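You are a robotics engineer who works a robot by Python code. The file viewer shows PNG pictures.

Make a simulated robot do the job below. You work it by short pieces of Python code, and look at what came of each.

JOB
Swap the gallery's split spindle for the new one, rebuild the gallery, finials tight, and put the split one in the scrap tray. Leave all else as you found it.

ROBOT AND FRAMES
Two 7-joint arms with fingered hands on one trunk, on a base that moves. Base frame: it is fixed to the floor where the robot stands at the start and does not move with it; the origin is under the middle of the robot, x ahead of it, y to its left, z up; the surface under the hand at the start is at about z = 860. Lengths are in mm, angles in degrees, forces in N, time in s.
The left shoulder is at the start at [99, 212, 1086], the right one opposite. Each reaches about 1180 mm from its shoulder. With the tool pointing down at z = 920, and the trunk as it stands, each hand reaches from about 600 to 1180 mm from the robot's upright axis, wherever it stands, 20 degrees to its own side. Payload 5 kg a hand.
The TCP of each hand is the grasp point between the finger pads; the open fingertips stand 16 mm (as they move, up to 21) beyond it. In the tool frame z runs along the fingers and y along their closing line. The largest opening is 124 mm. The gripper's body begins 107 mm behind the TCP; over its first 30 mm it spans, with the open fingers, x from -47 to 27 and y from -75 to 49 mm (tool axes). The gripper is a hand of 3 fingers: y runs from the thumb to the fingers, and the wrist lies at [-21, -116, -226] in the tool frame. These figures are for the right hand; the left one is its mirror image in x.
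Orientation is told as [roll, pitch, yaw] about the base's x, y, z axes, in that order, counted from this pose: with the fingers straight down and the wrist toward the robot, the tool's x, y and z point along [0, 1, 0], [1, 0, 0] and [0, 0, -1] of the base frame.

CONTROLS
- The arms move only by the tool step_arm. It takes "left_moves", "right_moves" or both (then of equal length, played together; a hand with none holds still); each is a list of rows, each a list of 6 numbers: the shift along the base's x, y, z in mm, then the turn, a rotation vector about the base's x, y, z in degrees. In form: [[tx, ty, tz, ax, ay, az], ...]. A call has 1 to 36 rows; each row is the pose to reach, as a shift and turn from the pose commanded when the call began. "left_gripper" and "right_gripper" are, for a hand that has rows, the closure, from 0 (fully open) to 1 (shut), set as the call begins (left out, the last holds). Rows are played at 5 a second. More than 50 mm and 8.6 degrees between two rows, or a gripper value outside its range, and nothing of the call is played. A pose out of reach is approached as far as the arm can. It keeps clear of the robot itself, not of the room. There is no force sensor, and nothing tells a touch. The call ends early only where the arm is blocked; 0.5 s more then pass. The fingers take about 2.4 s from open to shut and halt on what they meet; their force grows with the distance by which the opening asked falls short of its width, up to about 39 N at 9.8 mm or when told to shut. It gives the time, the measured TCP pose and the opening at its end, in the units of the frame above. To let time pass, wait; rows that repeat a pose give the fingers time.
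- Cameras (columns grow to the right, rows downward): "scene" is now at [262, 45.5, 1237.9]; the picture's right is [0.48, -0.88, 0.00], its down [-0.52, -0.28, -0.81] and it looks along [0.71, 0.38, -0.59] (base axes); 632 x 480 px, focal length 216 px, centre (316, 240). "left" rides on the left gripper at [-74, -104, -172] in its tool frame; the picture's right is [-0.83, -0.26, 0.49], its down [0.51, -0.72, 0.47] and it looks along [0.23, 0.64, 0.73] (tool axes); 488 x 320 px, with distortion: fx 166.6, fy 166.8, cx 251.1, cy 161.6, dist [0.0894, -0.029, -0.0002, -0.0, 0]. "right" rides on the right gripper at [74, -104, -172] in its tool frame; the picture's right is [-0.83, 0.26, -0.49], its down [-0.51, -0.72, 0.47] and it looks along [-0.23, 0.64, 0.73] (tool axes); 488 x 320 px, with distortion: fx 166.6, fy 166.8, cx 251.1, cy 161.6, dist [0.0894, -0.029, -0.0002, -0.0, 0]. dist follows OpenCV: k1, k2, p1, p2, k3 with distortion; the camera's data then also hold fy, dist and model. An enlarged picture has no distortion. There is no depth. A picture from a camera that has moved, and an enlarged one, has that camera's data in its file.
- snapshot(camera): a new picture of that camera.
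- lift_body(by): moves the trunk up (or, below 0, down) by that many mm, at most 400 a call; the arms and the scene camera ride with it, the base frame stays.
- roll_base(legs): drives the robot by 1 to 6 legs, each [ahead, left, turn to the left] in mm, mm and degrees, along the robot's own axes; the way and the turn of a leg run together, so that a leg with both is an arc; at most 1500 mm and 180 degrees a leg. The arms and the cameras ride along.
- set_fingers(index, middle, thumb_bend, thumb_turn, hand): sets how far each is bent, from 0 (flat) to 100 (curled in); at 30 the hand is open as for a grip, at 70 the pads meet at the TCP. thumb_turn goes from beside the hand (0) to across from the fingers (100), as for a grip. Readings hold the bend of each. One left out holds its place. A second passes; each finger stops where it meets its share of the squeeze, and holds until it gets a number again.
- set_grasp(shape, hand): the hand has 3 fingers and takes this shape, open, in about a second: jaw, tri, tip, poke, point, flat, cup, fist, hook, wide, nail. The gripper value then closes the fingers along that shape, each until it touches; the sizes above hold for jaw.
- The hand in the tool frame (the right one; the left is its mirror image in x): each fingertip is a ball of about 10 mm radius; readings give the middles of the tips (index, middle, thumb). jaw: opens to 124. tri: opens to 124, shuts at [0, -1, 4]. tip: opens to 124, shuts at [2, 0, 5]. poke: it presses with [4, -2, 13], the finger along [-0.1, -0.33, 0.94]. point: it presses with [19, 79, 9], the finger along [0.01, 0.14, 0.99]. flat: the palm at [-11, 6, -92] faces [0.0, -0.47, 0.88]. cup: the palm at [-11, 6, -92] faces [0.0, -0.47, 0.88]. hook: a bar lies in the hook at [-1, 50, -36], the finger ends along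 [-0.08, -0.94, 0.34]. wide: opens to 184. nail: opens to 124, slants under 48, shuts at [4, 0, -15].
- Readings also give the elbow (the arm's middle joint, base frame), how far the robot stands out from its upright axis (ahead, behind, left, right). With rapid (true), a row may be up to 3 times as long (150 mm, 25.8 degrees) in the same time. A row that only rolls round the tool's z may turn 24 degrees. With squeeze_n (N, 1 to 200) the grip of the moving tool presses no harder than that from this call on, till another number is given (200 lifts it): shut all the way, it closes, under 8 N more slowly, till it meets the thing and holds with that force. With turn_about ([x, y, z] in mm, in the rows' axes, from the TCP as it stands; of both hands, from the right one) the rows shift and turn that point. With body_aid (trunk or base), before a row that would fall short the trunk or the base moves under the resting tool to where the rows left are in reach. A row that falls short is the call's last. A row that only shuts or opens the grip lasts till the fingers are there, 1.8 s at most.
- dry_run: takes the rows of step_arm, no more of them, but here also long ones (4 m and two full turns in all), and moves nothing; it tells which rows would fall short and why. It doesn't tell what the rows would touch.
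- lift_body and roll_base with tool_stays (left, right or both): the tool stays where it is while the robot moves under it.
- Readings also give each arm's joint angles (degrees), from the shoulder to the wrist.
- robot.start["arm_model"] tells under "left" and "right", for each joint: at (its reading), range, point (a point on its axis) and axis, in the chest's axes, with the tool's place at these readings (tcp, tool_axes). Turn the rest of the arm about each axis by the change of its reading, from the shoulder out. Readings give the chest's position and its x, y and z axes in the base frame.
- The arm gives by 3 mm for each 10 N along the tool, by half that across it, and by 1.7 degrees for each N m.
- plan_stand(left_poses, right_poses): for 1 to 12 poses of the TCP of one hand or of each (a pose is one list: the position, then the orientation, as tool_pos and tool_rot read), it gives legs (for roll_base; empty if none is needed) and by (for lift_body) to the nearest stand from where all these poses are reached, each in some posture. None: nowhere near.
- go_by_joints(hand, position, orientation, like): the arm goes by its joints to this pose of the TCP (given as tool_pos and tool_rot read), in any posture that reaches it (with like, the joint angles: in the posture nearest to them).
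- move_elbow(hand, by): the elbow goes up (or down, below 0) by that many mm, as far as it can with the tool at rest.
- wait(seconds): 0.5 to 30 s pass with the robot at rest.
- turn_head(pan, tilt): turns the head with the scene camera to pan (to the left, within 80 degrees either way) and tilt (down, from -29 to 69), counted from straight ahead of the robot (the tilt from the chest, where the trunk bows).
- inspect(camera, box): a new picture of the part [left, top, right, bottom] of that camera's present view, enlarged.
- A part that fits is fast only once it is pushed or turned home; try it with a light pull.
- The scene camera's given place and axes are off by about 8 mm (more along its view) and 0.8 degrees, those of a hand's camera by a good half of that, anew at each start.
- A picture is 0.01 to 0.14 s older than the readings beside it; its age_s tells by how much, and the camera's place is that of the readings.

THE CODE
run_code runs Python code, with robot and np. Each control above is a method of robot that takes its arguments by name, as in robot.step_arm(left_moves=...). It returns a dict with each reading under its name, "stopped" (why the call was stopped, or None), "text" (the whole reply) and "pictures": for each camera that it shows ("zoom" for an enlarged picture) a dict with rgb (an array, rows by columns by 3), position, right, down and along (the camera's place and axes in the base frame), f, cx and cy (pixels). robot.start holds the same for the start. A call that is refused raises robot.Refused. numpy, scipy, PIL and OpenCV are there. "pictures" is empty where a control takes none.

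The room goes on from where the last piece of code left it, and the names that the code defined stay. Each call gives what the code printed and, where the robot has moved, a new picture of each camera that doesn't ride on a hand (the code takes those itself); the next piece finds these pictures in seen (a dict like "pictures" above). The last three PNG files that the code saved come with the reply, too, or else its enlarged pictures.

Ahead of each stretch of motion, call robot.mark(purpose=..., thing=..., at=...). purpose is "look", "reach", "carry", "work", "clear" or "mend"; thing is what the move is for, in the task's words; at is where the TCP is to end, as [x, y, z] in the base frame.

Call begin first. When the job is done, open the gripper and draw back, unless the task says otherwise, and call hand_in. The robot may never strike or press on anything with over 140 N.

Request:
begin()

```text
The code runs in /workdir/runs/start0.
time_s: 0.0
left_tool_pos: [445.8, 498.7, 1051.2]
left_tool_rot: [0.0, 0.1, 0.0]
left_opening: 123.5
left_shape: jaw
left_bend: [30.0, 30.0, 30.0, 97.0]
left_fingertips: [[-8.7, 70.6, 3.5], [15.2, 70.5, 4.6], [0.0, -72.1, 2.3]]
left_joint angles: [18.9, 69.3, 64.4, 133.5, 86.9, -104.2, 25.2]
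left_elbow: [72.9, 671.7, 950.7]
right_tool_pos: [677.6, 79.0, 1073.9]
right_tool_rot: [0.0, 0.0, 0.0]
right_opening: 123.5
right_shape: jaw
right_bend: [30.0, 30.0, 30.0, 97.0]
right_fingertips: [[9.0, 70.7, 4.4], [-16.6, 71.5, 5.3], [0.6, -72.3, 1.3]]
right_joint angles: [124.0, 18.1, -59.9, 111.6, 58.2, -115.2, 76.2]
right_elbow: [564.5, -330.7, 1087.1]
trunk travel left (down, up): [-275.0, 288.0]
robot x, y, heading: [1.1, 2.9, -0.3]
stands out: [774.0, 297.0, 754.0, 414.0]
chest position: [83.1, -0.1, 1096.4]
chest axes: [[0.8074, 0.0, -0.59], [0.0, 1.0, 0.0], [0.59, 0.0, 0.8074]]
head pan, tilt: [28.4, 36.3]
at 0 s; pictures: scene
```

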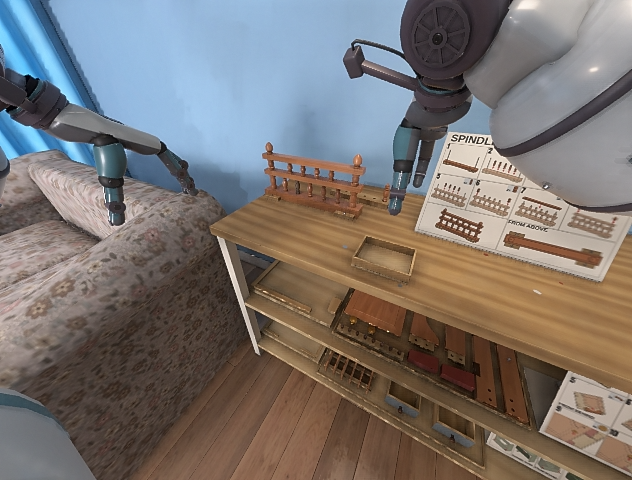

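```python
from PIL import Image
import cv2
def save(p,name):
    Image.fromarray(p['rgb']).save(name)
print(robot.start.keys())
print(robot.start['arm_model'])
r=robot.inspect(camera='scene',box=[250,125,400,235]); save(r['pictures']['zoom'],'a.png'); print(r['text'])
r=robot.inspect(camera='scene',box=[410,125,632,290]); save(r['pictures']['zoom'],'b.png')
r=robot.inspect(camera='scene',box=[330,210,450,300]); save(r['pictures']['zoom'],'c.png')
print({k:v for k,v in r['pictures']['zoom'].items() if k!='rgb'}, r['pictures']['zoom']['rgb'].shape)
```

```text
dict_keys(['stopped', 'text', 'time_s', 'left_tool_pos', 'left_tool_rot', 'left_opening', 'left_shape', 'left_bend', 'left_fingertips', 'left_joint angles', 'left_elbow', 'right_tool_pos', 'right_tool_rot', 'right_opening', 'right_shape', 'right_bend', 'right_fingertips', 'right_joint angles', 'right_elbow', 'trunk travel left (down, up)', 'robot x, y, heading', 'stands out', 'chest position', 'chest axes', 'head pan, tilt', 'pictures', 'arm_model'])
{'left': {'at': [18.9, 69.34, 64.4, 133.48, 86.95, -104.18, 25.21], 'range': [[-66.0, 170.0], [-23.0, 147.0], [-147.0, 147.0], [2.0, 144.0], [-164.0, 164.0], [-115.0, 115.0], [-172.0, 172.0]], 'point': [[20.0, 127.9, 0.0], [20.0, 211.7, 0.0], [36.4, 346.0, -47.9], [79.5, 670.8, -126.0], [88.6, 644.7, 17.1], [94.6, 520.6, 290.6], [147.2, 520.6, 274.6]], 'axis': [[0.0, -1.0, 0.0], [0.9461, 0.0, 0.3239], [-0.1143, -0.9357, 0.3338], [0.9842, -0.1525, -0.0904], [-0.0197, 0.413, -0.9105], [-0.1235, -0.9047, -0.4077], [-0.9571, 0.0001, 0.2898]], 'slides': [False, False, False, False, False, False, False], 'tcp': [321.1, 499.3, 176.8], 'tool_axes': [[0.0001, 1.0, 0.0], [0.8074, -0.0001, 0.59], [0.59, -0.0001, -0.8074]]}, 'right': {'at': [123.99, 18.07, -59.91, 111.62, 58.18, -115.17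, 76.2], 'range': [[-66.0, 170.0], [-23.0, 147.0], [-147.0, 147.0], [2.0, 144.0], [-164.0, 164.0], [-115.0, 115.0], [-172.0, 172.0]], 'point': [[20.0, -128.0, 0.0], [20.0, -211.7, 0.0], [133.1, -256.3, 76.3], [395.0, -330.6, 274.6], [371.9, -205.9, 346.5], [268.5, 58.1, 445.6], [321.2, 58.1, 429.6]], 'axis': [[0.0, -1.0, 0.0], [0.5591, 0.0, -0.8291], [0.7882, -0.3102, 0.5315], [-0.6127, -0.4767, 0.6304], [-0.3442, 0.8789, 0.3301], [0.2815, -0.2388, 0.9294], [0.957, -0.0001, -0.2899]], 'slides': [False, False, False, False, False, False, False], 'tcp': [495.1, 79.4, 331.8], 'tool_axes': [[0.0002, 1.0, 0.0002], [0.8075, -0.0003, 0.5899], [0.5899, 0.0001, -0.8075]]}}
4.21 times; it has an f, cx and cy of its own
{'position': array([ 262. ,   45.5, 1237.9]), 'right': array([ 0.476 , -0.8795,  0.    ]), 'down': array([-0.5213, -0.2821, -0.8054]), 'along': array([ 0.7083,  0.3834, -0.5927]), 'f': 1139.9, 'cx': -73.7, 'cy': 161.0, 'age_s': 0.02} (480, 632, 3)
at 0 s; pictures: a.png, b.png, c.png
```

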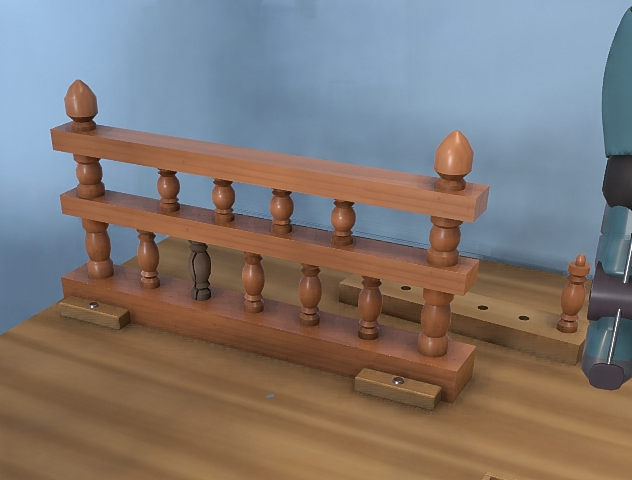

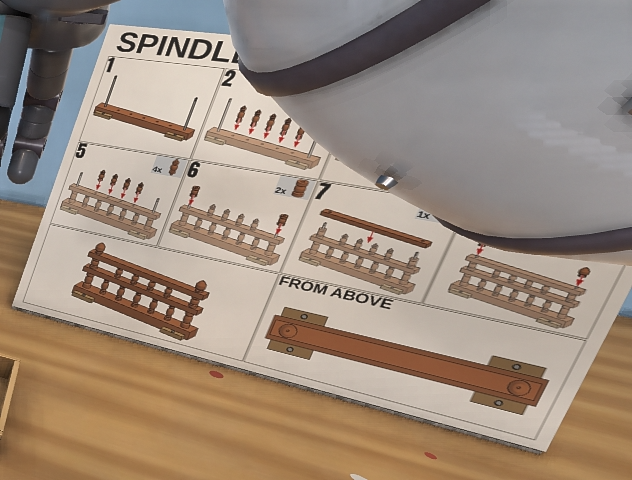

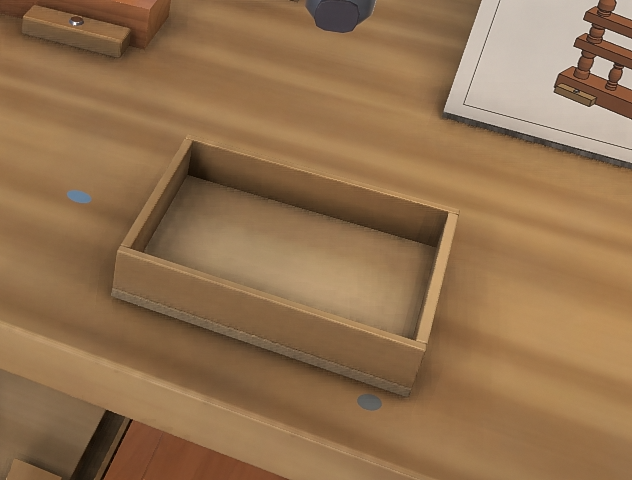

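```python
r=robot.snapshot(camera='left'); pl=r['pictures']['left']; save(pl,'a.png')
r=robot.snapshot(camera='right'); pr=r['pictures']['right']; save(pr,'b.png')
r=robot.inspect(camera='scene',box=[425,135,530,215]); save(r['pictures']['zoom'],'c.png')
for p in (pl,pr): print({k:v for k,v in p.items() if k!='rgb'})
```

```text
{'position': array([ 342.6,  426.2, 1221.2]), 'right': array([-0.26  , -0.8311, -0.4915]), 'down': array([-0.7221,  0.5054, -0.4725]), 'along': array([ 0.6411,  0.2321, -0.7315]), 'f': 166.6, 'cx': 251.1, 'cy': 161.6, 'fy': 166.8, 'dist': array([ 0.0894, -0.029 , -0.0002, -0.    ,  0.    ]), 'model': 'radial', 'age_s': 0.023}
{'position': array([ 574. ,  152.3, 1244.9]), 'right': array([ 0.2627, -0.8298,  0.4923]), 'down': array([-0.7214, -0.5078, -0.471 ]), 'along': array([ 0.6408, -0.2315, -0.732 ]), 'f': 166.6, 'cx': 251.1, 'cy': 161.6, 'fy': 166.8, 'dist': array([ 0.0894, -0.029 , -0.0002, -0.    ,  0.    ]), 'model': 'radial', 'age_s': 0.021}
at 0 s; pictures: a.png, b.png, c.png
```

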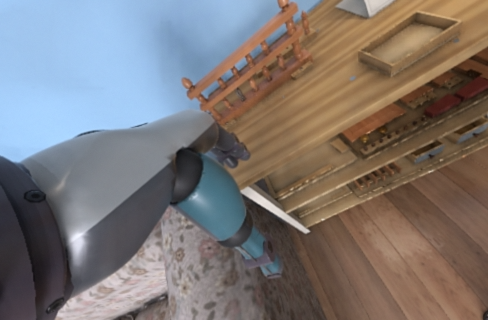

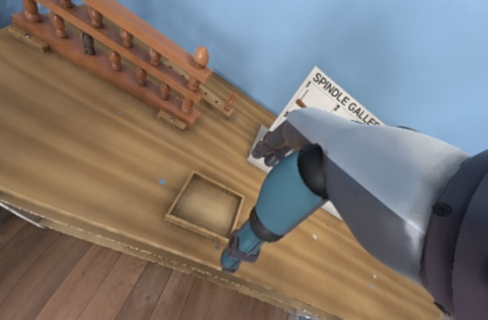

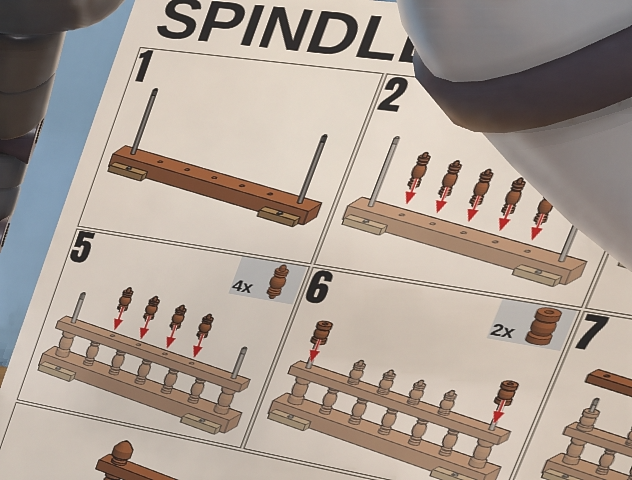

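```python
Z={}
def zoom(cam,box,name,up=2):
    r=robot.inspect(camera=cam,box=list(box)); p=r['pictures']['zoom']; Z[name]=p
    im=Image.fromarray(p['rgb'])
    if up!=1: im=im.resize((im.width*up,im.height*up),Image.LANCZOS)
    im.save(name+'.png'); p['up']=up
    print(name,p['rgb'].shape,{k:np.round(v,4) for k,v in p.items() if k not in('rgb','model')})
    return p
zoom('scene',[255,135,335,215],'s0L')
zoom('scene',[315,145,400,225],'s0R')
zoom('right',[0,0,250,140],'r0')
```

```text
s0L (480, 632, 3) {'position': array([ 262. ,   45.5, 1237.9]), 'right': array([ 0.476 , -0.8795,  0.    ]), 'down': array([-0.5213, -0.2821, -0.8054]), 'along': array([ 0.7083,  0.3834, -0.5927]), 'f': np.float64(1298.6), 'cx': np.float64(442.0), 'cy': np.float64(630.0), 'age_s': np.float64(0.02), 'up': np.int64(2)}
s0R (480, 632, 3) {'position': array([ 262. ,   45.5, 1237.9]), 'right': array([ 0.476 , -0.8795,  0.    ]), 'down': array([-0.5213, -0.2821, -0.8054]), 'along': array([ 0.7083,  0.3834, -0.5927]), 'f': np.float64(1298.6), 'cx': np.float64(67.0), 'cy': np.float64(570.0), 'age_s': np.float64(0.02), 'up': np.int64(2)}
r0 (321, 488, 3) {'position': array([ 574. ,  152.3, 1244.9]), 'right': array([ 0.2627, -0.8298,  0.4923]), 'down': array([-0.7214, -0.5078, -0.471 ]), 'along': array([ 0.6408, -0.2315, -0.732 ]), 'f': np.float64(312.4), 'cx': np.float64(489.9), 'cy': np.float64(336.8), 'age_s': np.float64(0.021), 'up': np.int64(2)}
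at 0 s; pictures: s0L.png, s0R.png, r0.png
```

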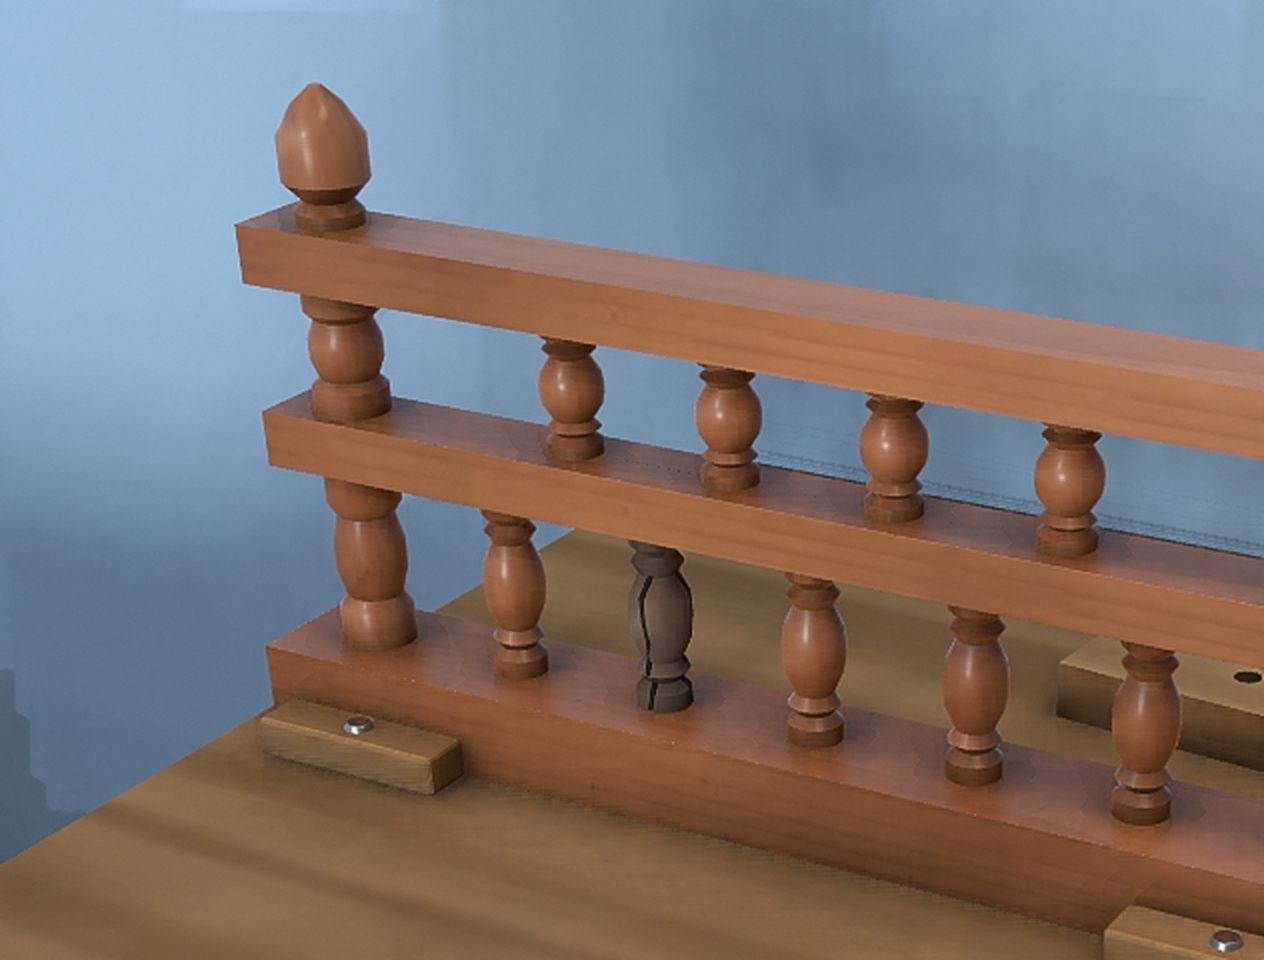

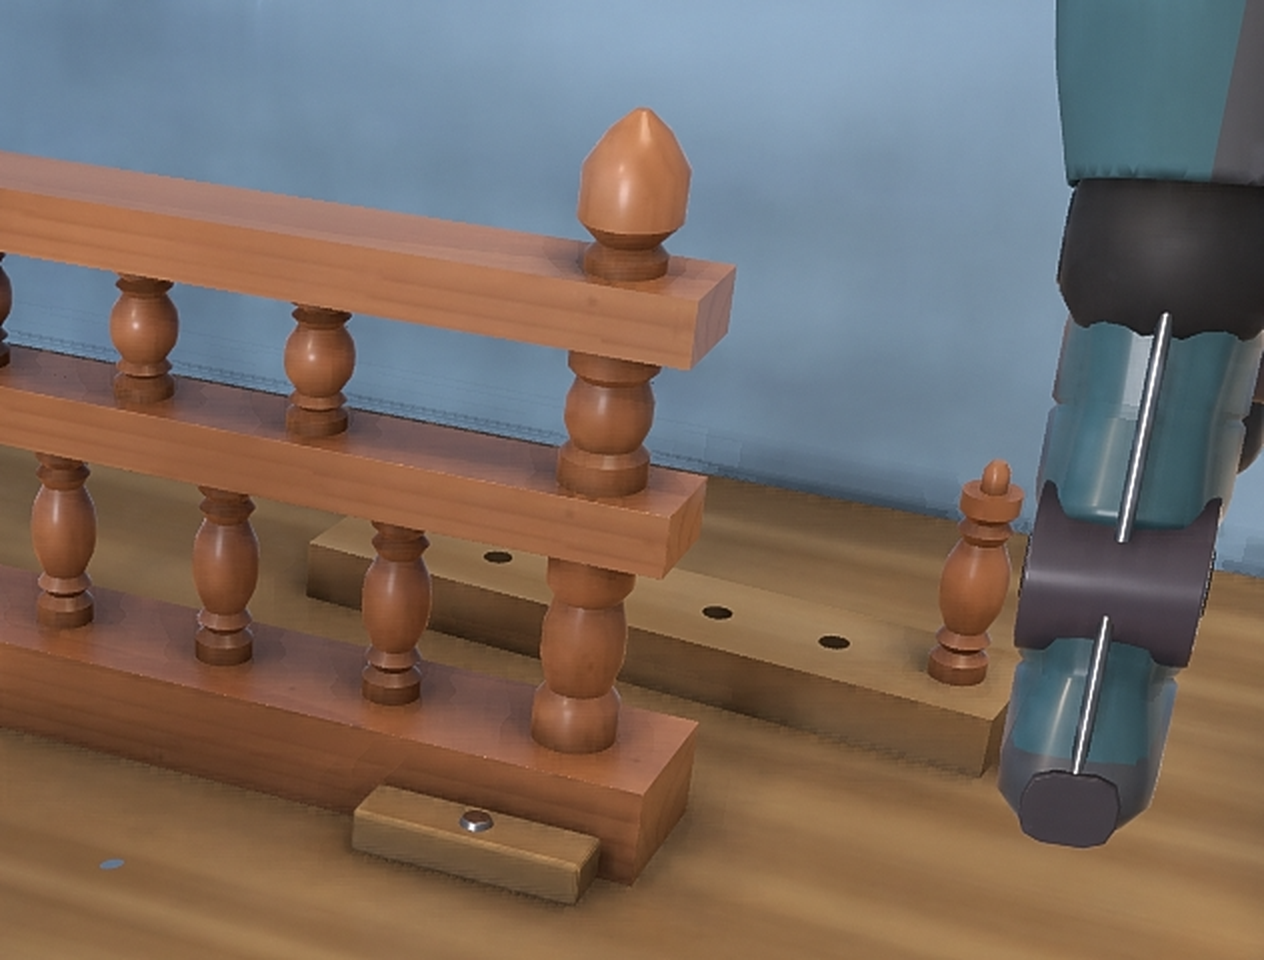

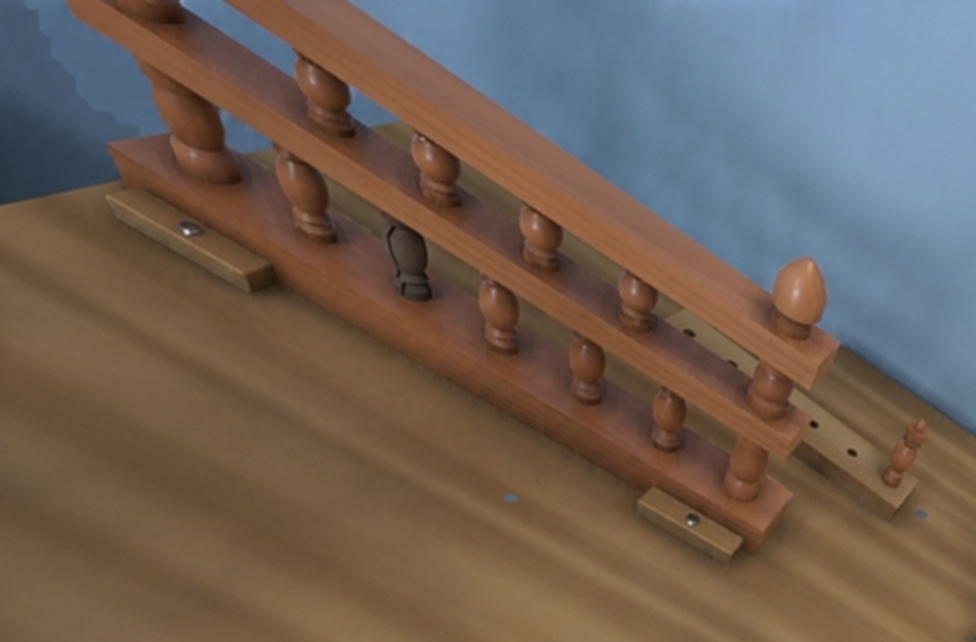

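```python
zoom('left',[170,0,330,130],'l0')
zoom('right',[140,35,250,135],'r0b')
zoom('scene',[430,195,620,285],'sheet2')
```

```text
l0 (321, 488, 3) {'position': array([ 342.6,  426.2, 1221.2]), 'right': array([-0.26  , -0.8311, -0.4915]), 'down': array([-0.7221,  0.5054, -0.4725]), 'along': array([ 0.6411,  0.2321, -0.7315]), 'f': np.float64(438.2), 'cx': np.float64(246.7), 'cy': np.float64(402.2), 'age_s': np.float64(0.023), 'up': np.int64(2)}
r0b (321, 488, 3) {'position': array([ 574. ,  152.3, 1244.9]), 'right': array([ 0.2627, -0.8298,  0.4923]), 'down': array([-0.7214, -0.5078, -0.471 ]), 'along': array([ 0.6408, -0.2315, -0.732 ]), 'f': np.float64(557.9), 'cx': np.float64(425.6), 'cy': np.float64(407.0), 'age_s': np.float64(0.021), 'up': np.int64(2)}
sheet2 (480, 632, 3) {'position': array([ 262. ,   45.5, 1237.9]), 'right': array([ 0.476 , -0.8795,  0.    ]), 'down': array([-0.5213, -0.2821, -0.8054]), 'along': array([ 0.7083,  0.3834, -0.5927]), 'f': np.float64(719.9), 'cx': np.float64(-379.2), 'cy': np.float64(240.0), 'age_s': np.float64(0.02), 'up': np.int64(2)}
at 0 s; pictures: l0.png, r0b.png, sheet2.png
```

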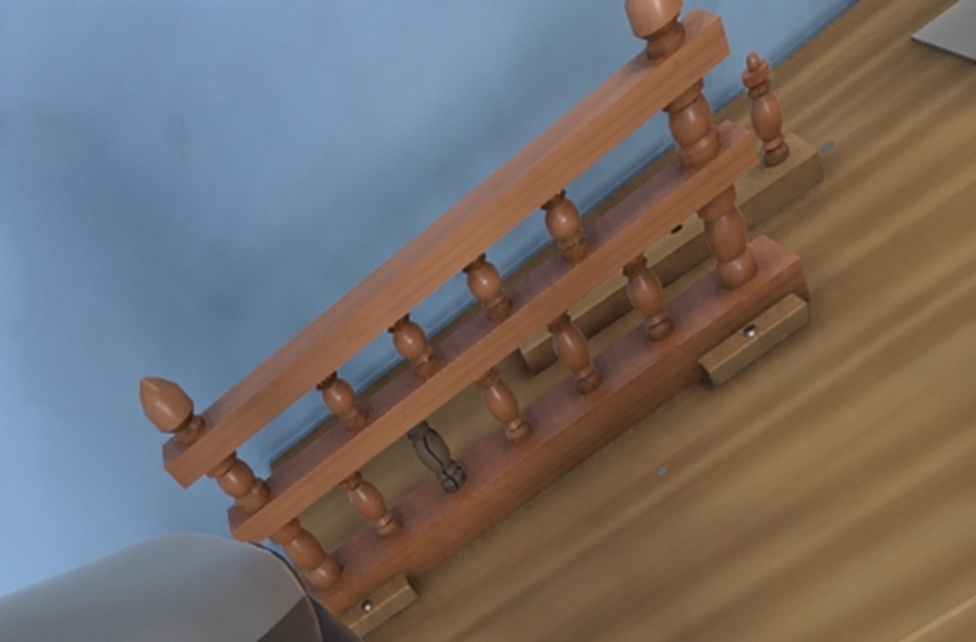

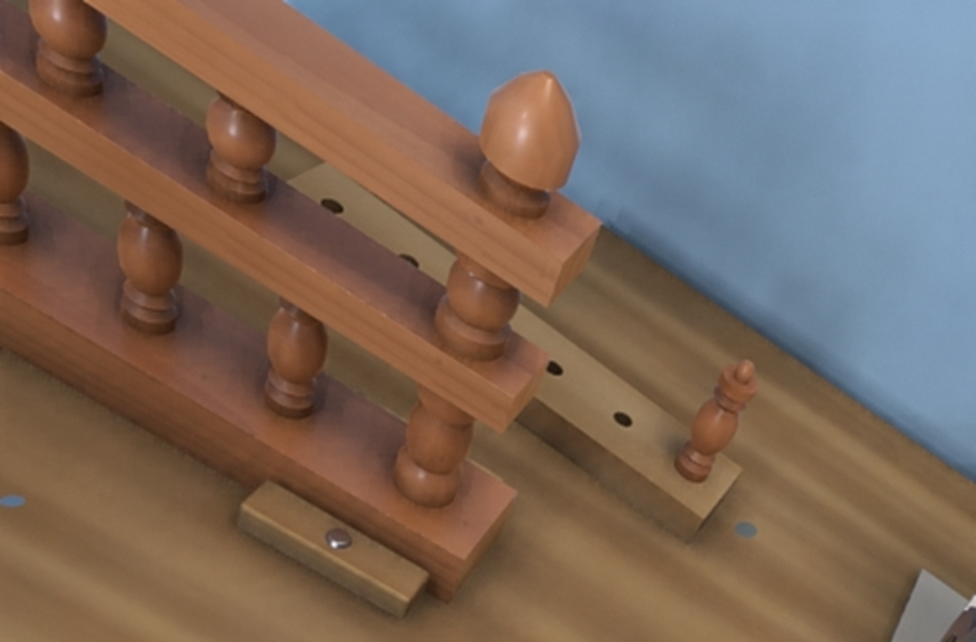

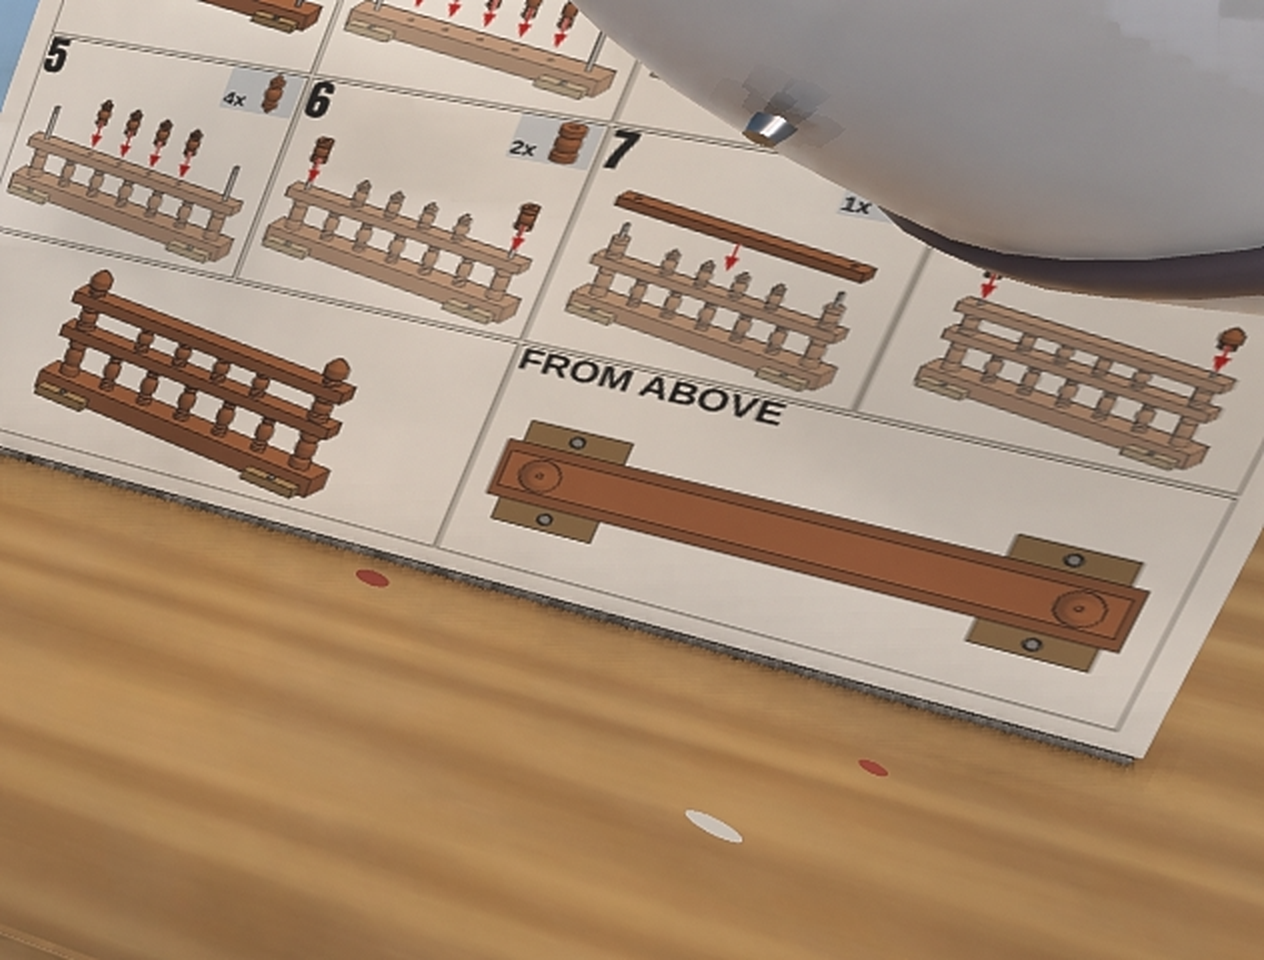

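```python
np.set_printoptions(precision=2,suppress=True,linewidth=160)
def ray(p,u,v):
    up=p.get('up',1)
    d=p['right']*(u/up-p['cx'])/p['f']+p['down']*(v/up-p['cy'])/p['f']+p['along']
    return np.array(p['position'],float), d/np.linalg.norm(d)
def tri(obs):
    A=np.zeros((3,3));b=np.zeros(3);R=[]
    for n,u,v in obs:
        o,d=ray(Z[n],u,v);M=np.eye(3)-np.outer(d,d);A+=M;b+=M@o;R.append((o,M))
    x=np.linalg.solve(A,b)
    return x,np.array([np.linalg.norm(M@(x-o)) for o,M in R])
def onz(n,u,v,z):
    o,d=ray(Z[n],u,v);return o+d*(z-o[2])/d[2]
def proj(p,X):
    X=np.asarray(X,float)-p['position'];up=p.get('up',1)
    z=X@p['along']
    return np.stack([(X@p['right']/z*p['f']+p['cx'])*up,(X@p['down']/z*p['f']+p['cy'])*up],-1)
O0={
'finL':[('s0L',315,83),('l0',141,379)],
'finR':[('s0R',644,108),('r0b',547,71)],
'topLft':[('s0L',235,225),('l0',165,468)],
'topLfb':[('s0L',242,283),('l0',186,488)],
'topRft':[('s0R',697,304),('r0b',559,266),('l0',720,17)],
'topRbt':[('s0R',737,267),('r0b',601,224)],
'topRfb':[('s0R',691,370),('r0b',548,307),('l0',730,54)],
'midRft':[('s0R',669,517),('r0b',512,398),('l0',752,133)],
'midRbt':[('s0R',707,478),('r0b',550,356)],
'midRfb':[('s0R',663,578),('r0b',502,433),('l0',759,165)],
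'basRft':[('s0R',642,793),('r0b',463,561),('l0',801,258)],
'basRbt':[('s0R',698,722),('r0b',518,492),('l0',764,235)],
'basRfb':[('s0R',631,885),('r0b',447,602)],
'basLft':[('s0L',266,646),('r0',108,144)],
'scrL':[('s0L',358,723),('r0',190,228),('l0',367,605)],
'scrR':[('s0R',476,819),('r0b',338,537),('l0',751,331)],
'newtip':[('s0R',997,460),('r0b',747,360),('l0',752,53)],
'h1':[('s0R',834,642),('r0b',622,419)],
'h2':[('s0R',717,612),('r0b',553,368),('l0',677,229)],
'rackRft':[('s0R',993,721),('r0b',703,516),('l0',821,155)],
'rackRfb':[('s0R',982,776),('r0b',690,542),('l0',823,180)],
'spot':[('s0R',112,864),('r0b',11,501),('l0',662,471)],
'spot2':[('r0b',746,530),('l0',828,147)],
}
P0={}
for k,o in O0.items():
    P0[k],e=tri(o);print(k,P0[k],e)
```

```text
finL [ 917.67  594.64 1060.83] [0.59 0.59]
finR [ 933.37  263.29 1056.19] [2.85 2.85]
topLft [ 899.55  617.86 1020.54] [0.01 0.01]
topLfb [ 898.16  617.08 1003.73] [0.1 0.1]
topRft [ 894.03  230.47 1025.11] [3.11 3.79 1.3 ]
topRbt [ 948.18  236.82 1015.13] [2.1 2.1]
topRfb [ 896.3   230.07 1007.63] [2.81 4.14 1.67]
midRft [895.03 230.48 968.16] [2.35 4.43 2.23]
midRbt [945.5  236.38 957.55] [2.09 2.09]
midRfb [897.48 230.47 949.8 ] [2.01 4.22 2.34]
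basRft [886.38 225.04 891.67] [1.74 4.31 2.68]
basRbt [936.01 225.65 891.19] [2.08 4.89 2.94]
basRfb [902.55 230.18 850.64] [1.77 1.77]
basLft [876.17 612.02 895.68] [3.08 3.08]
scrL [870.94 574.2  876.67] [3.25 3.18 1.83]
scrR [876.42 269.17 876.42] [1.71 4.41 2.81]
newtip [1021.97  173.04  951.63] [3.89 6.52 2.98]
h1 [1053.54  217.43  866.61] [2.53 2.53]
h2 [1030.49  250.84  882.3 ] [3.24 5.36 2.27]
rackRft [1000.06  154.62  880.25] [2.63 7.24 4.74]
rackRfb [1003.21  154.52  860.7 ] [2.78 5.78 3.28]
spot [827.1  360.28 861.32] [1.81 3.38 1.84]
spot2 [1024.74  136.75  869.36] [3.88 3.88]
at 0 s; pictures: none, as the robot has not moved
```

```python
r=robot.snapshot(camera='scene'); Z['S0']=r['pictures']['scene']; Z['S0']['up']=1
for n,(u,v) in dict(tablecorner=(210,228),edge=(632,391),edge2=(400,303),back=(287,186),trayFL=(351,266),trayFR=(408,285),sheetL=(415,232),sheetR=(601,281)).items(): print(n,onz('S0',u,v,860))
for n,(u,v) in dict(leg=(258,354),sofa1=(245,340),sofa2=(135,478),sofa3=(190,405)).items(): print(n,onz('S0',u,v,0))
zoom('scene',[0,60,220,240],'lh')
zoom('scene',[320,0,520,230],'rh')
zoom('scene',[0,130,330,480],'sofa')
```

```text
tablecorner [609.57 617.72 860.  ]
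edge [ 602.24 -313.76  860.  ]
edge2 [600.67  27.17 860.  ]
back [1009.26  596.99  860.  ]
trayFL [658.09 159.1  860.  ]
trayFR [660.82  21.06 860.  ]
sheetL [896.62  39.77 860.  ]
sheetR [ 888.93 -374.52  860.  ]
leg [634.59 618.22   0.  ]
sofa1 [661.29 740.35   0.  ]
sofa2 [ 41.66 722.66   0.  ]
sofa3 [296.54 743.43   0.  ]
lh (480, 632, 3) {'position': array([ 262. ,   45.5, 1237.9]), 'right': array([ 0.48, -0.88,  0.  ]), 'down': array([-0.52, -0.28, -0.81]), 'along': array([ 0.71,  0.38, -0.59]), 'f': np.float64(577.2), 'cx': np.float64(842.7), 'cy': np.float64(480.0), 'age_s': np.float64(0.02), 'up': np.int64(2)}
rh (480, 632, 3) {'position': array([ 262. ,   45.5, 1237.9]), 'right': array([ 0.48, -0.88,  0.  ]), 'down': array([-0.52, -0.28, -0.81]), 'along': array([ 0.71,  0.38, -0.59]), 'f': np.float64(451.7), 'cx': np.float64(99.0), 'cy': np.float64(500.9), 'age_s': np.float64(0.02), 'up': np.int64(2)}
sofa (480, 632, 3) {'position': array([ 262. ,   45.5, 1237.9]), 'right': array([ 0.48, -0.88,  0.  ]), 'down': array([-0.52, -0.28, -0.81]), 'along': array([ 0.71,  0.38, -0.59]), 'f': np.float64(296.8), 'cx': np.float64(433.4), 'cy': np.float64(150.9), 'age_s': np.float64(0.02), 'up': np.int64(2)}
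at 0 s; pictures: lh.png, rh.png, sofa.png
```

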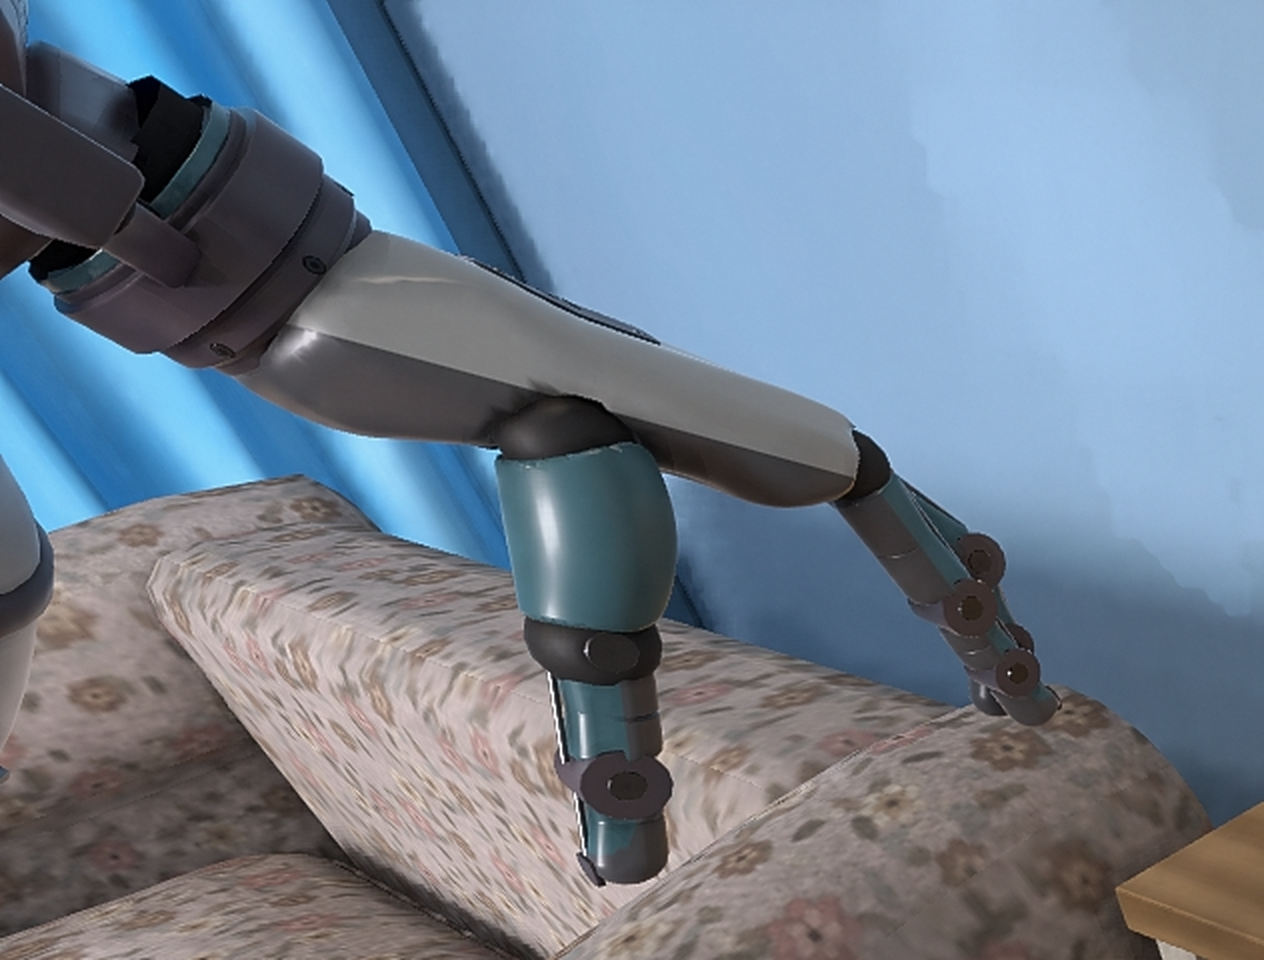

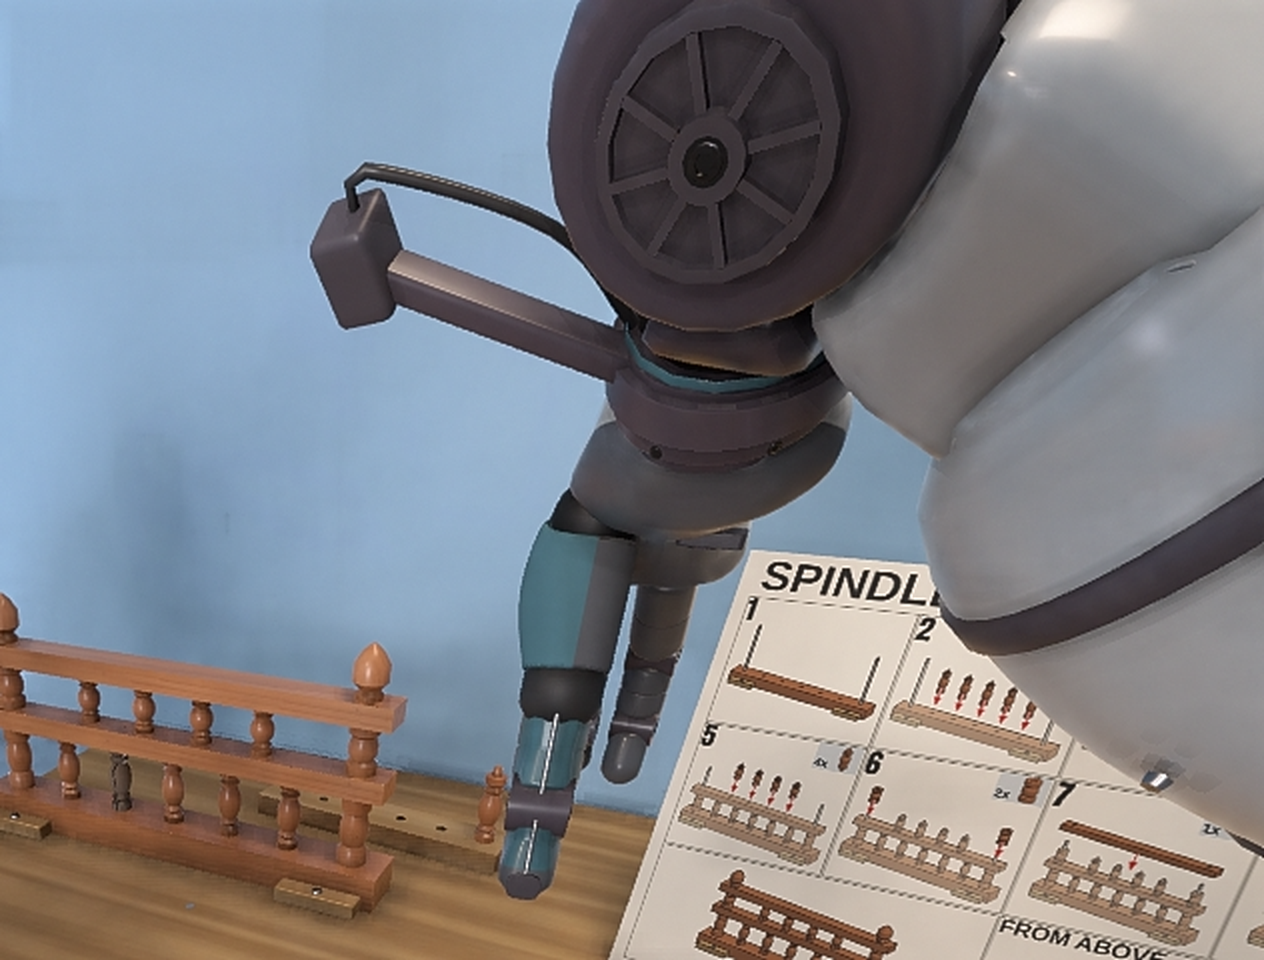

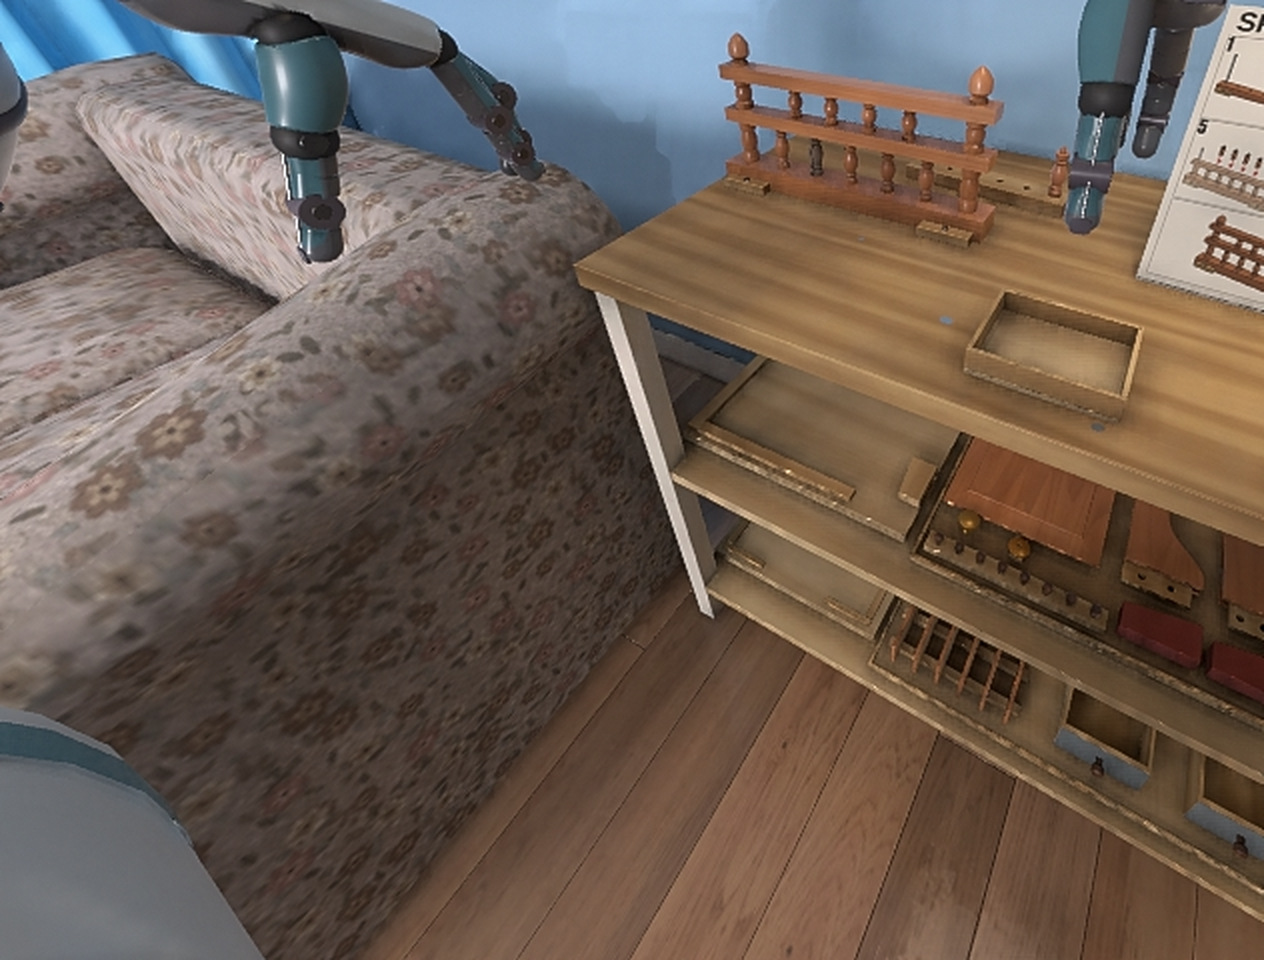

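```python
from scipy.spatial.transform import Rotation as Rot
from scipy.optimize import least_squares
AM=robot.start['arm_model']
R0=np.array([[0,1,0],[1,0,0],[0,0,-1]],float).T
def rpy2R(rpy): return Rot.from_euler('xyz',rpy,degrees=True).as_matrix()@R0
def R2rpy(R): return Rot.from_matrix(R@R0.T).as_euler('xyz',degrees=True)
def fk(h,q,cp,cR,full=False):
    m=AM[h];R=np.eye(3);t=np.zeros(3);pts=[]
    for i in range(7):
        a=np.array(m['axis'][i]);a=a/np.linalg.norm(a);p=np.array(m['point'][i])
        pts.append(cp+cR@(R@p+t))
        Ri=Rot.from_rotvec(a*np.radians(q[i]-m['at'][i])).as_matrix()
        t=R@(p-Ri@p)+t;R=R@Ri
    P=cp+cR@(R@np.array(m['tcp'])+t);Rt=cR@R@np.array(m['tool_axes']).T
    return (P,Rt,np.array(pts)) if full else (P,Rt)
def ik(h,P,Rt,cp,cR,q0,w=0.02):
    rg=np.array(AM[h]['range']);q0=np.clip(q0,rg[:,0]+2.1,rg[:,1]-2.1)
    def f(q):
        p,R=fk(h,q,cp,cR)
        return np.r_[p-P,np.degrees(Rot.from_matrix(R@Rt.T).as_rotvec())*4,w*(q-q0)]
    s=least_squares(f,q0,bounds=(rg[:,0]+2,rg[:,1]-2),max_nfev=60)
    return s.x,np.linalg.norm(s.fun[:6])
st=robot.start
cp0=np.array(st['chest position']);cR0=np.array(st['chest axes']).T
for h in('left','right'):
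    p,R,pts=fk(h,st[h+'_joint angles'],cp0,cR0,True);print(p,R2rpy(R));print(pts)
for n,(u,v) in dict(arm=(1060,690),back=(300,478),backfront=(150,565),armside=(1210,830)).items():
    o,d=ray(Z['lh'],u,v);print(n,[o+d*(x-o[0])/d[0] for x in (800,950,1080)])
print(onz('s0R',1000,520,860),onz('s0L',578,530,860))
def Ry(a): return Rot.from_euler('y',a,degrees=True).as_matrix()
def Rz(a): return Rot.from_euler('z',a,degrees=True).as_matrix()
def Rx(a): return Rot.from_euler('x',a,degrees=True).as_matrix()
import time;t0=time.time()
for bx,by,lift,bow in [(50,340,0,36),(50,340,150,25),(50,340,280,10),(150,340,280,10)]:
    cp=np.array([83*np.sin(np.radians(bow))/0.59+bx,by,1096+lift]);cR=Ry(bow)
    for h,P in(('left',[912,595,1040]),('right',[912,260,1040])):
        q,e=ik(h,np.array(P),rpy2R([0,0,0]),cp,cR,np.array([70,50,30*(1 if h=='left' else -1),90,70,-90,0.]),0.005)
        out=[]
        for s in(1,-1):
            qq=q
            for yaw in range(0,141,20):
                qq,e=ik(h,np.array(P),rpy2R([0,0,s*yaw]),cp,cR,qq)
                if e>1:break
                last=(s*yaw,np.round(qq))
            out.append(last)
        print(bx,by,lift,h,np.round(q),out)
print(time.time()-t0)
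```

```text
[ 446.59  499.36 1049.47] [ 0.01 -0.01  0.03]
[[  99.25  127.8  1084.6 ]
 [  99.25  211.6  1084.6 ]
 [  84.2   345.86 1036.16]
 [  72.85  670.6   947.46]
 [ 164.62  644.55 1057.64]
 [ 330.82  520.53 1274.99]
 [ 363.85  520.56 1231.04]]
[ 678.79   78.85 1072.3 ] [-0.01  0.03 -0.07]
[[  99.25 -128.1  1084.6 ]
 [  99.25 -211.8  1084.6 ]
 [ 235.56 -256.47 1079.5 ]
 [ 563.97 -330.95 1085.15]
 [ 587.84 -206.28 1156.86]
 [ 563.04   57.71 1297.92]
 [ 596.13   57.67 1253.9 ]]
arm [array([800.  , 915.78, 857.84]), array([ 950.  , 1158.43,  751.88]), array([1080.  , 1368.72,  660.04])]
back [array([ 800.  , 2406.56,  848.98]), array([ 950.  , 3064.85,  740.55]), array([1080.  , 3635.36,  646.57])]
backfront [array([ 800.  , 3545.63,  565.08]), array([ 950.  , 4521.5 ,  377.49]), array([1080.  , 5367.25,  214.91])]
armside [array([800.  , 777.96, 764.89]), array([950.  , 982.18, 633.02]), array([1080.  , 1159.16,  518.72])]
[1197.66  194.12  860.  ] [1085.98  629.71  860.  ]
50 340 0 left [ 102.   31.  -26.   95.   40. -107.   26.] [(120, array([ 158.,   18., -131.,   62.,  111., -113.,  147.])), (-140, array([ 149.,   22., -125.,   40.,  153., -113., -122.]))]
50 340 0 right [ 111.   24.  -44.   94.   43. -106.   43.] [(140, array([ 137.,   15.,  -88.,   41.,  130., -113., -102.])), (-120, array([ 158.,    0., -137.,   52.,  126., -113.,  151.]))]
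50 340 150 left [ 76.  28. -22.  95.  31. -98.  22.] [(140, array([ 131.,   17., -126.,   51.,  113., -113.,  165.])), (-140, array([ 116.,   25.,  -88.,   38.,  121., -113., -119.]))]
50 340 150 right [ 89.  26. -48.  94.  37. -94.  45.] [(140, array([ 109.,   13.,  -67.,   39.,  106., -113., -106.])), (-140, array([ 131.,   -1., -134.,   40.,  128., -113.,  169.]))]
50 340 280 left [ 52.  23. -19.  88.  23. -85.  17.] [(140, array([  85.,  -17.,   60.,   34.,  -92., -113.,  120.])), (-120, array([  81.,   15.,  -30.,   28.,   67., -112., -112.]))]
50 340 280 right [ 72.  28. -60.  87.  36. -78.  49.] [(120, array([  84.,   11.,  -55.,   34.,   92., -100.,  -99.])), (-120, array([  97.,    1., -103.,   36.,   83., -113.,  152.]))]
150 340 280 left [ 43.  28. -17. 105.  25. -92.  22.] [(100, array([  52.,  -19.,   14.,   85.,  -69., -113.,   67.])), (-140, array([  77.,   32.,  -57.,   60.,   98., -113., -110.]))]
150 340 280 right [ 60.  30. -49. 104.  29. -90.  50.] [(140, array([  75.,   19.,  -53.,   61.,   92., -110.,  -99.])), (-120, array([ 113.,    8., -129.,   68.,  112.,  -99.,  170.]))]
14.271514177322388
at 0 s; pictures: none, as the robot has not moved
```

```python
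def show(r,keys=('stopped','time_s','left_tool_pos','left_tool_rot','left_opening','right_tool_pos','right_tool_rot','right_opening')):
    print({k:r.get(k) for k in keys})
robot.mark(purpose='reach',thing='finials of the gallery',at=[912,260,1040])
r=robot.lift_body(by=200); print(r['text'])
if not r['stopped']:
    r=robot.roll_base(legs=[[120,330,0]]); print(r['text'])
    r=robot.turn_head(pan=0,tilt=40); print(r['text'])
S=r
```

```text
time_s: 3.0
left_tool_pos: [447.9, 499.9, 1251.0]
left_tool_rot: [-0.1, 0.2, 0.0]
left_opening: 123.5
left_shape: jaw
left_bend: [30.0, 30.0, 30.0, 97.0]
left_fingertips: [[-8.7, 70.6, 3.5], [15.2, 70.5, 4.6], [0.0, -72.1, 2.3]]
left_joint angles: [22.1, 69.6, 47.4, 130.1, 82.5, -106.1, 25.2]
left_elbow: [83.1, 667.5, 1141.8]
right_tool_pos: [678.6, 79.2, 1271.5]
right_tool_rot: [0.0, 0.2, -0.2]
right_opening: 123.5
right_shape: jaw
right_bend: [30.0, 30.0, 30.0, 97.0]
right_fingertips: [[9.0, 70.7, 4.4], [-16.6, 71.5, 5.3], [0.6, -72.3, 1.3]]
right_joint angles: [107.9, 16.1, -56.7, 106.3, 53.0, -115.1, 69.6]
right_elbow: [528.7, -314.7, 1260.2]
trunk travel left (down, up): [-475.0, 88.0]
robot x, y, heading: [1.2, 2.9, -0.3]
stands out: [775.0, 260.0, 756.0, 398.0]
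chest position: [43.4, 0.3, 1291.1]
chest axes: [[0.9202, -0.0001, -0.3913], [0.0001, 1.0, -0.0001], [0.3913, 0.0001, 0.9202]]
head pan, tilt: [28.4, 36.4]
time_s: 7.0
left_tool_pos: [569.8, 827.2, 1251.2]
left_tool_rot: [-0.1, 0.1, -0.2]
left_opening: 123.5
left_shape: jaw
left_bend: [30.0, 30.0, 30.0, 97.0]
left_fingertips: [[-8.7, 70.6, 3.5], [15.2, 70.5, 4.6], [0.0, -72.1, 2.3]]
left_joint angles: [22.2, 69.6, 47.5, 130.1, 82.6, -106.1, 25.2]
left_elbow: [205.6, 998.2, 1143.1]
right_tool_pos: [798.9, 406.2, 1273.3]
right_tool_rot: [0.0, 0.1, -0.3]
right_opening: 123.5
right_shape: jaw
right_bend: [30.0, 30.0, 30.0, 97.0]
right_fingertips: [[9.0, 70.7, 4.4], [-16.6, 71.5, 5.3], [0.6, -72.3, 1.3]]
right_joint angles: [108.0, 16.0, -56.7, 106.3, 53.0, -115.2, 69.6]
right_elbow: [646.1, 13.3, 1261.6]
trunk travel left (down, up): [-475.0, 89.0]
robot x, y, heading: [118.7, 330.1, -0.3]
stands out: [774.0, 260.0, 757.0, 398.0]
chest position: [161.6, 328.5, 1291.7]
chest axes: [[0.9205, -0.0033, -0.3908], [0.0034, 1.0, -0.0005], [0.3908, -0.0009, 0.9205]]
head pan, tilt: [28.4, 36.4]
time_s: 8.3
left_tool_pos: [569.3, 826.6, 1251.7]
left_tool_rot: [-0.1, 0.1, -0.2]
left_opening: 123.5
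left_shape: jaw
left_bend: [30.0, 30.0, 30.0, 97.0]
left_fingertips: [[-8.7, 70.6, 3.5], [15.2, 70.5, 4.6], [0.0, -72.1, 2.3]]
left_joint angles: [22.2, 69.6, 47.5, 130.1, 82.6, -106.1, 25.2]
left_elbow: [205.6, 998.2, 1143.1]
right_tool_pos: [798.5, 405.4, 1274.0]
right_tool_rot: [0.1, 0.0, -0.3]
right_opening: 123.5
right_shape: jaw
right_bend: [30.0, 30.0, 30.0, 97.0]
right_fingertips: [[9.0, 70.7, 4.4], [-16.6, 71.5, 5.3], [0.6, -72.3, 1.3]]
right_joint angles: [108.0, 16.0, -56.7, 106.3, 53.0, -115.2, 69.6]
right_elbow: [646.1, 13.3, 1261.6]
trunk travel left (down, up): [-475.0, 89.0]
robot x, y, heading: [118.7, 330.1, -0.3]
stands out: [774.0, 260.0, 756.0, 398.0]
chest position: [162.3, 329.2, 1290.9]
chest axes: [[0.9205, -0.0032, -0.3907], [0.0035, 1.0, 0.0], [0.3907, -0.0014, 0.9205]]
head pan, tilt: [0.1, 39.9]
at 8 s; pictures: scene
```

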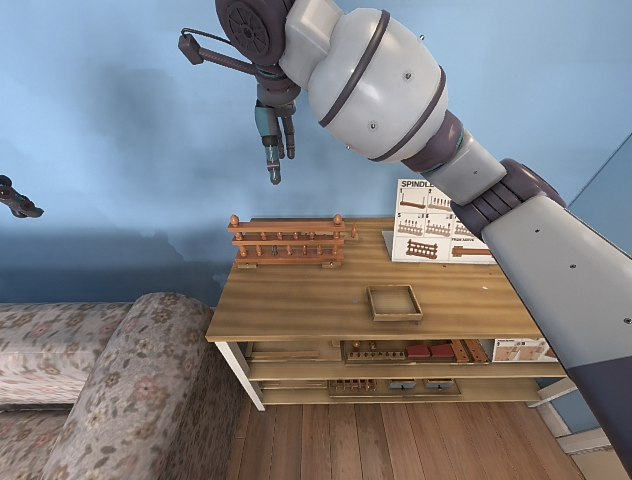

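```python
zoom('scene',[222,200,327,280],'s1L')
zoom('scene',[275,200,380,280],'s1R')
r=robot.snapshot(camera='right'); pr=r['pictures']['right']; r=robot.snapshot(camera='left'); pl=r['pictures']['left']
Image.fromarray(np.hstack([pl['rgb'],pr['rgb']])).save('a.png')
```

```text
s1L (480, 632, 3) {'position': array([ 329.6,  328.1, 1445.3]), 'right': array([-0., -1.,  0.]), 'down': array([-0.64,  0.  , -0.77]), 'along': array([ 0.77, -0.  , -0.64]), 'f': np.float64(1298.6), 'cx': np.float64(565.0), 'cy': np.float64(240.0), 'age_s': np.float64(0.036), 'up': np.int64(2)}
s1R (480, 632, 3) {'position': array([ 329.6,  328.1, 1445.3]), 'right': array([-0., -1.,  0.]), 'down': array([-0.64,  0.  , -0.77]), 'along': array([ 0.77, -0.  , -0.64]), 'f': np.float64(1298.6), 'cx': np.float64(247.0), 'cy': np.float64(240.0), 'age_s': np.float64(0.036), 'up': np.int64(2)}
at 8 s; pictures: s1L.png, s1R.png, a.png
```

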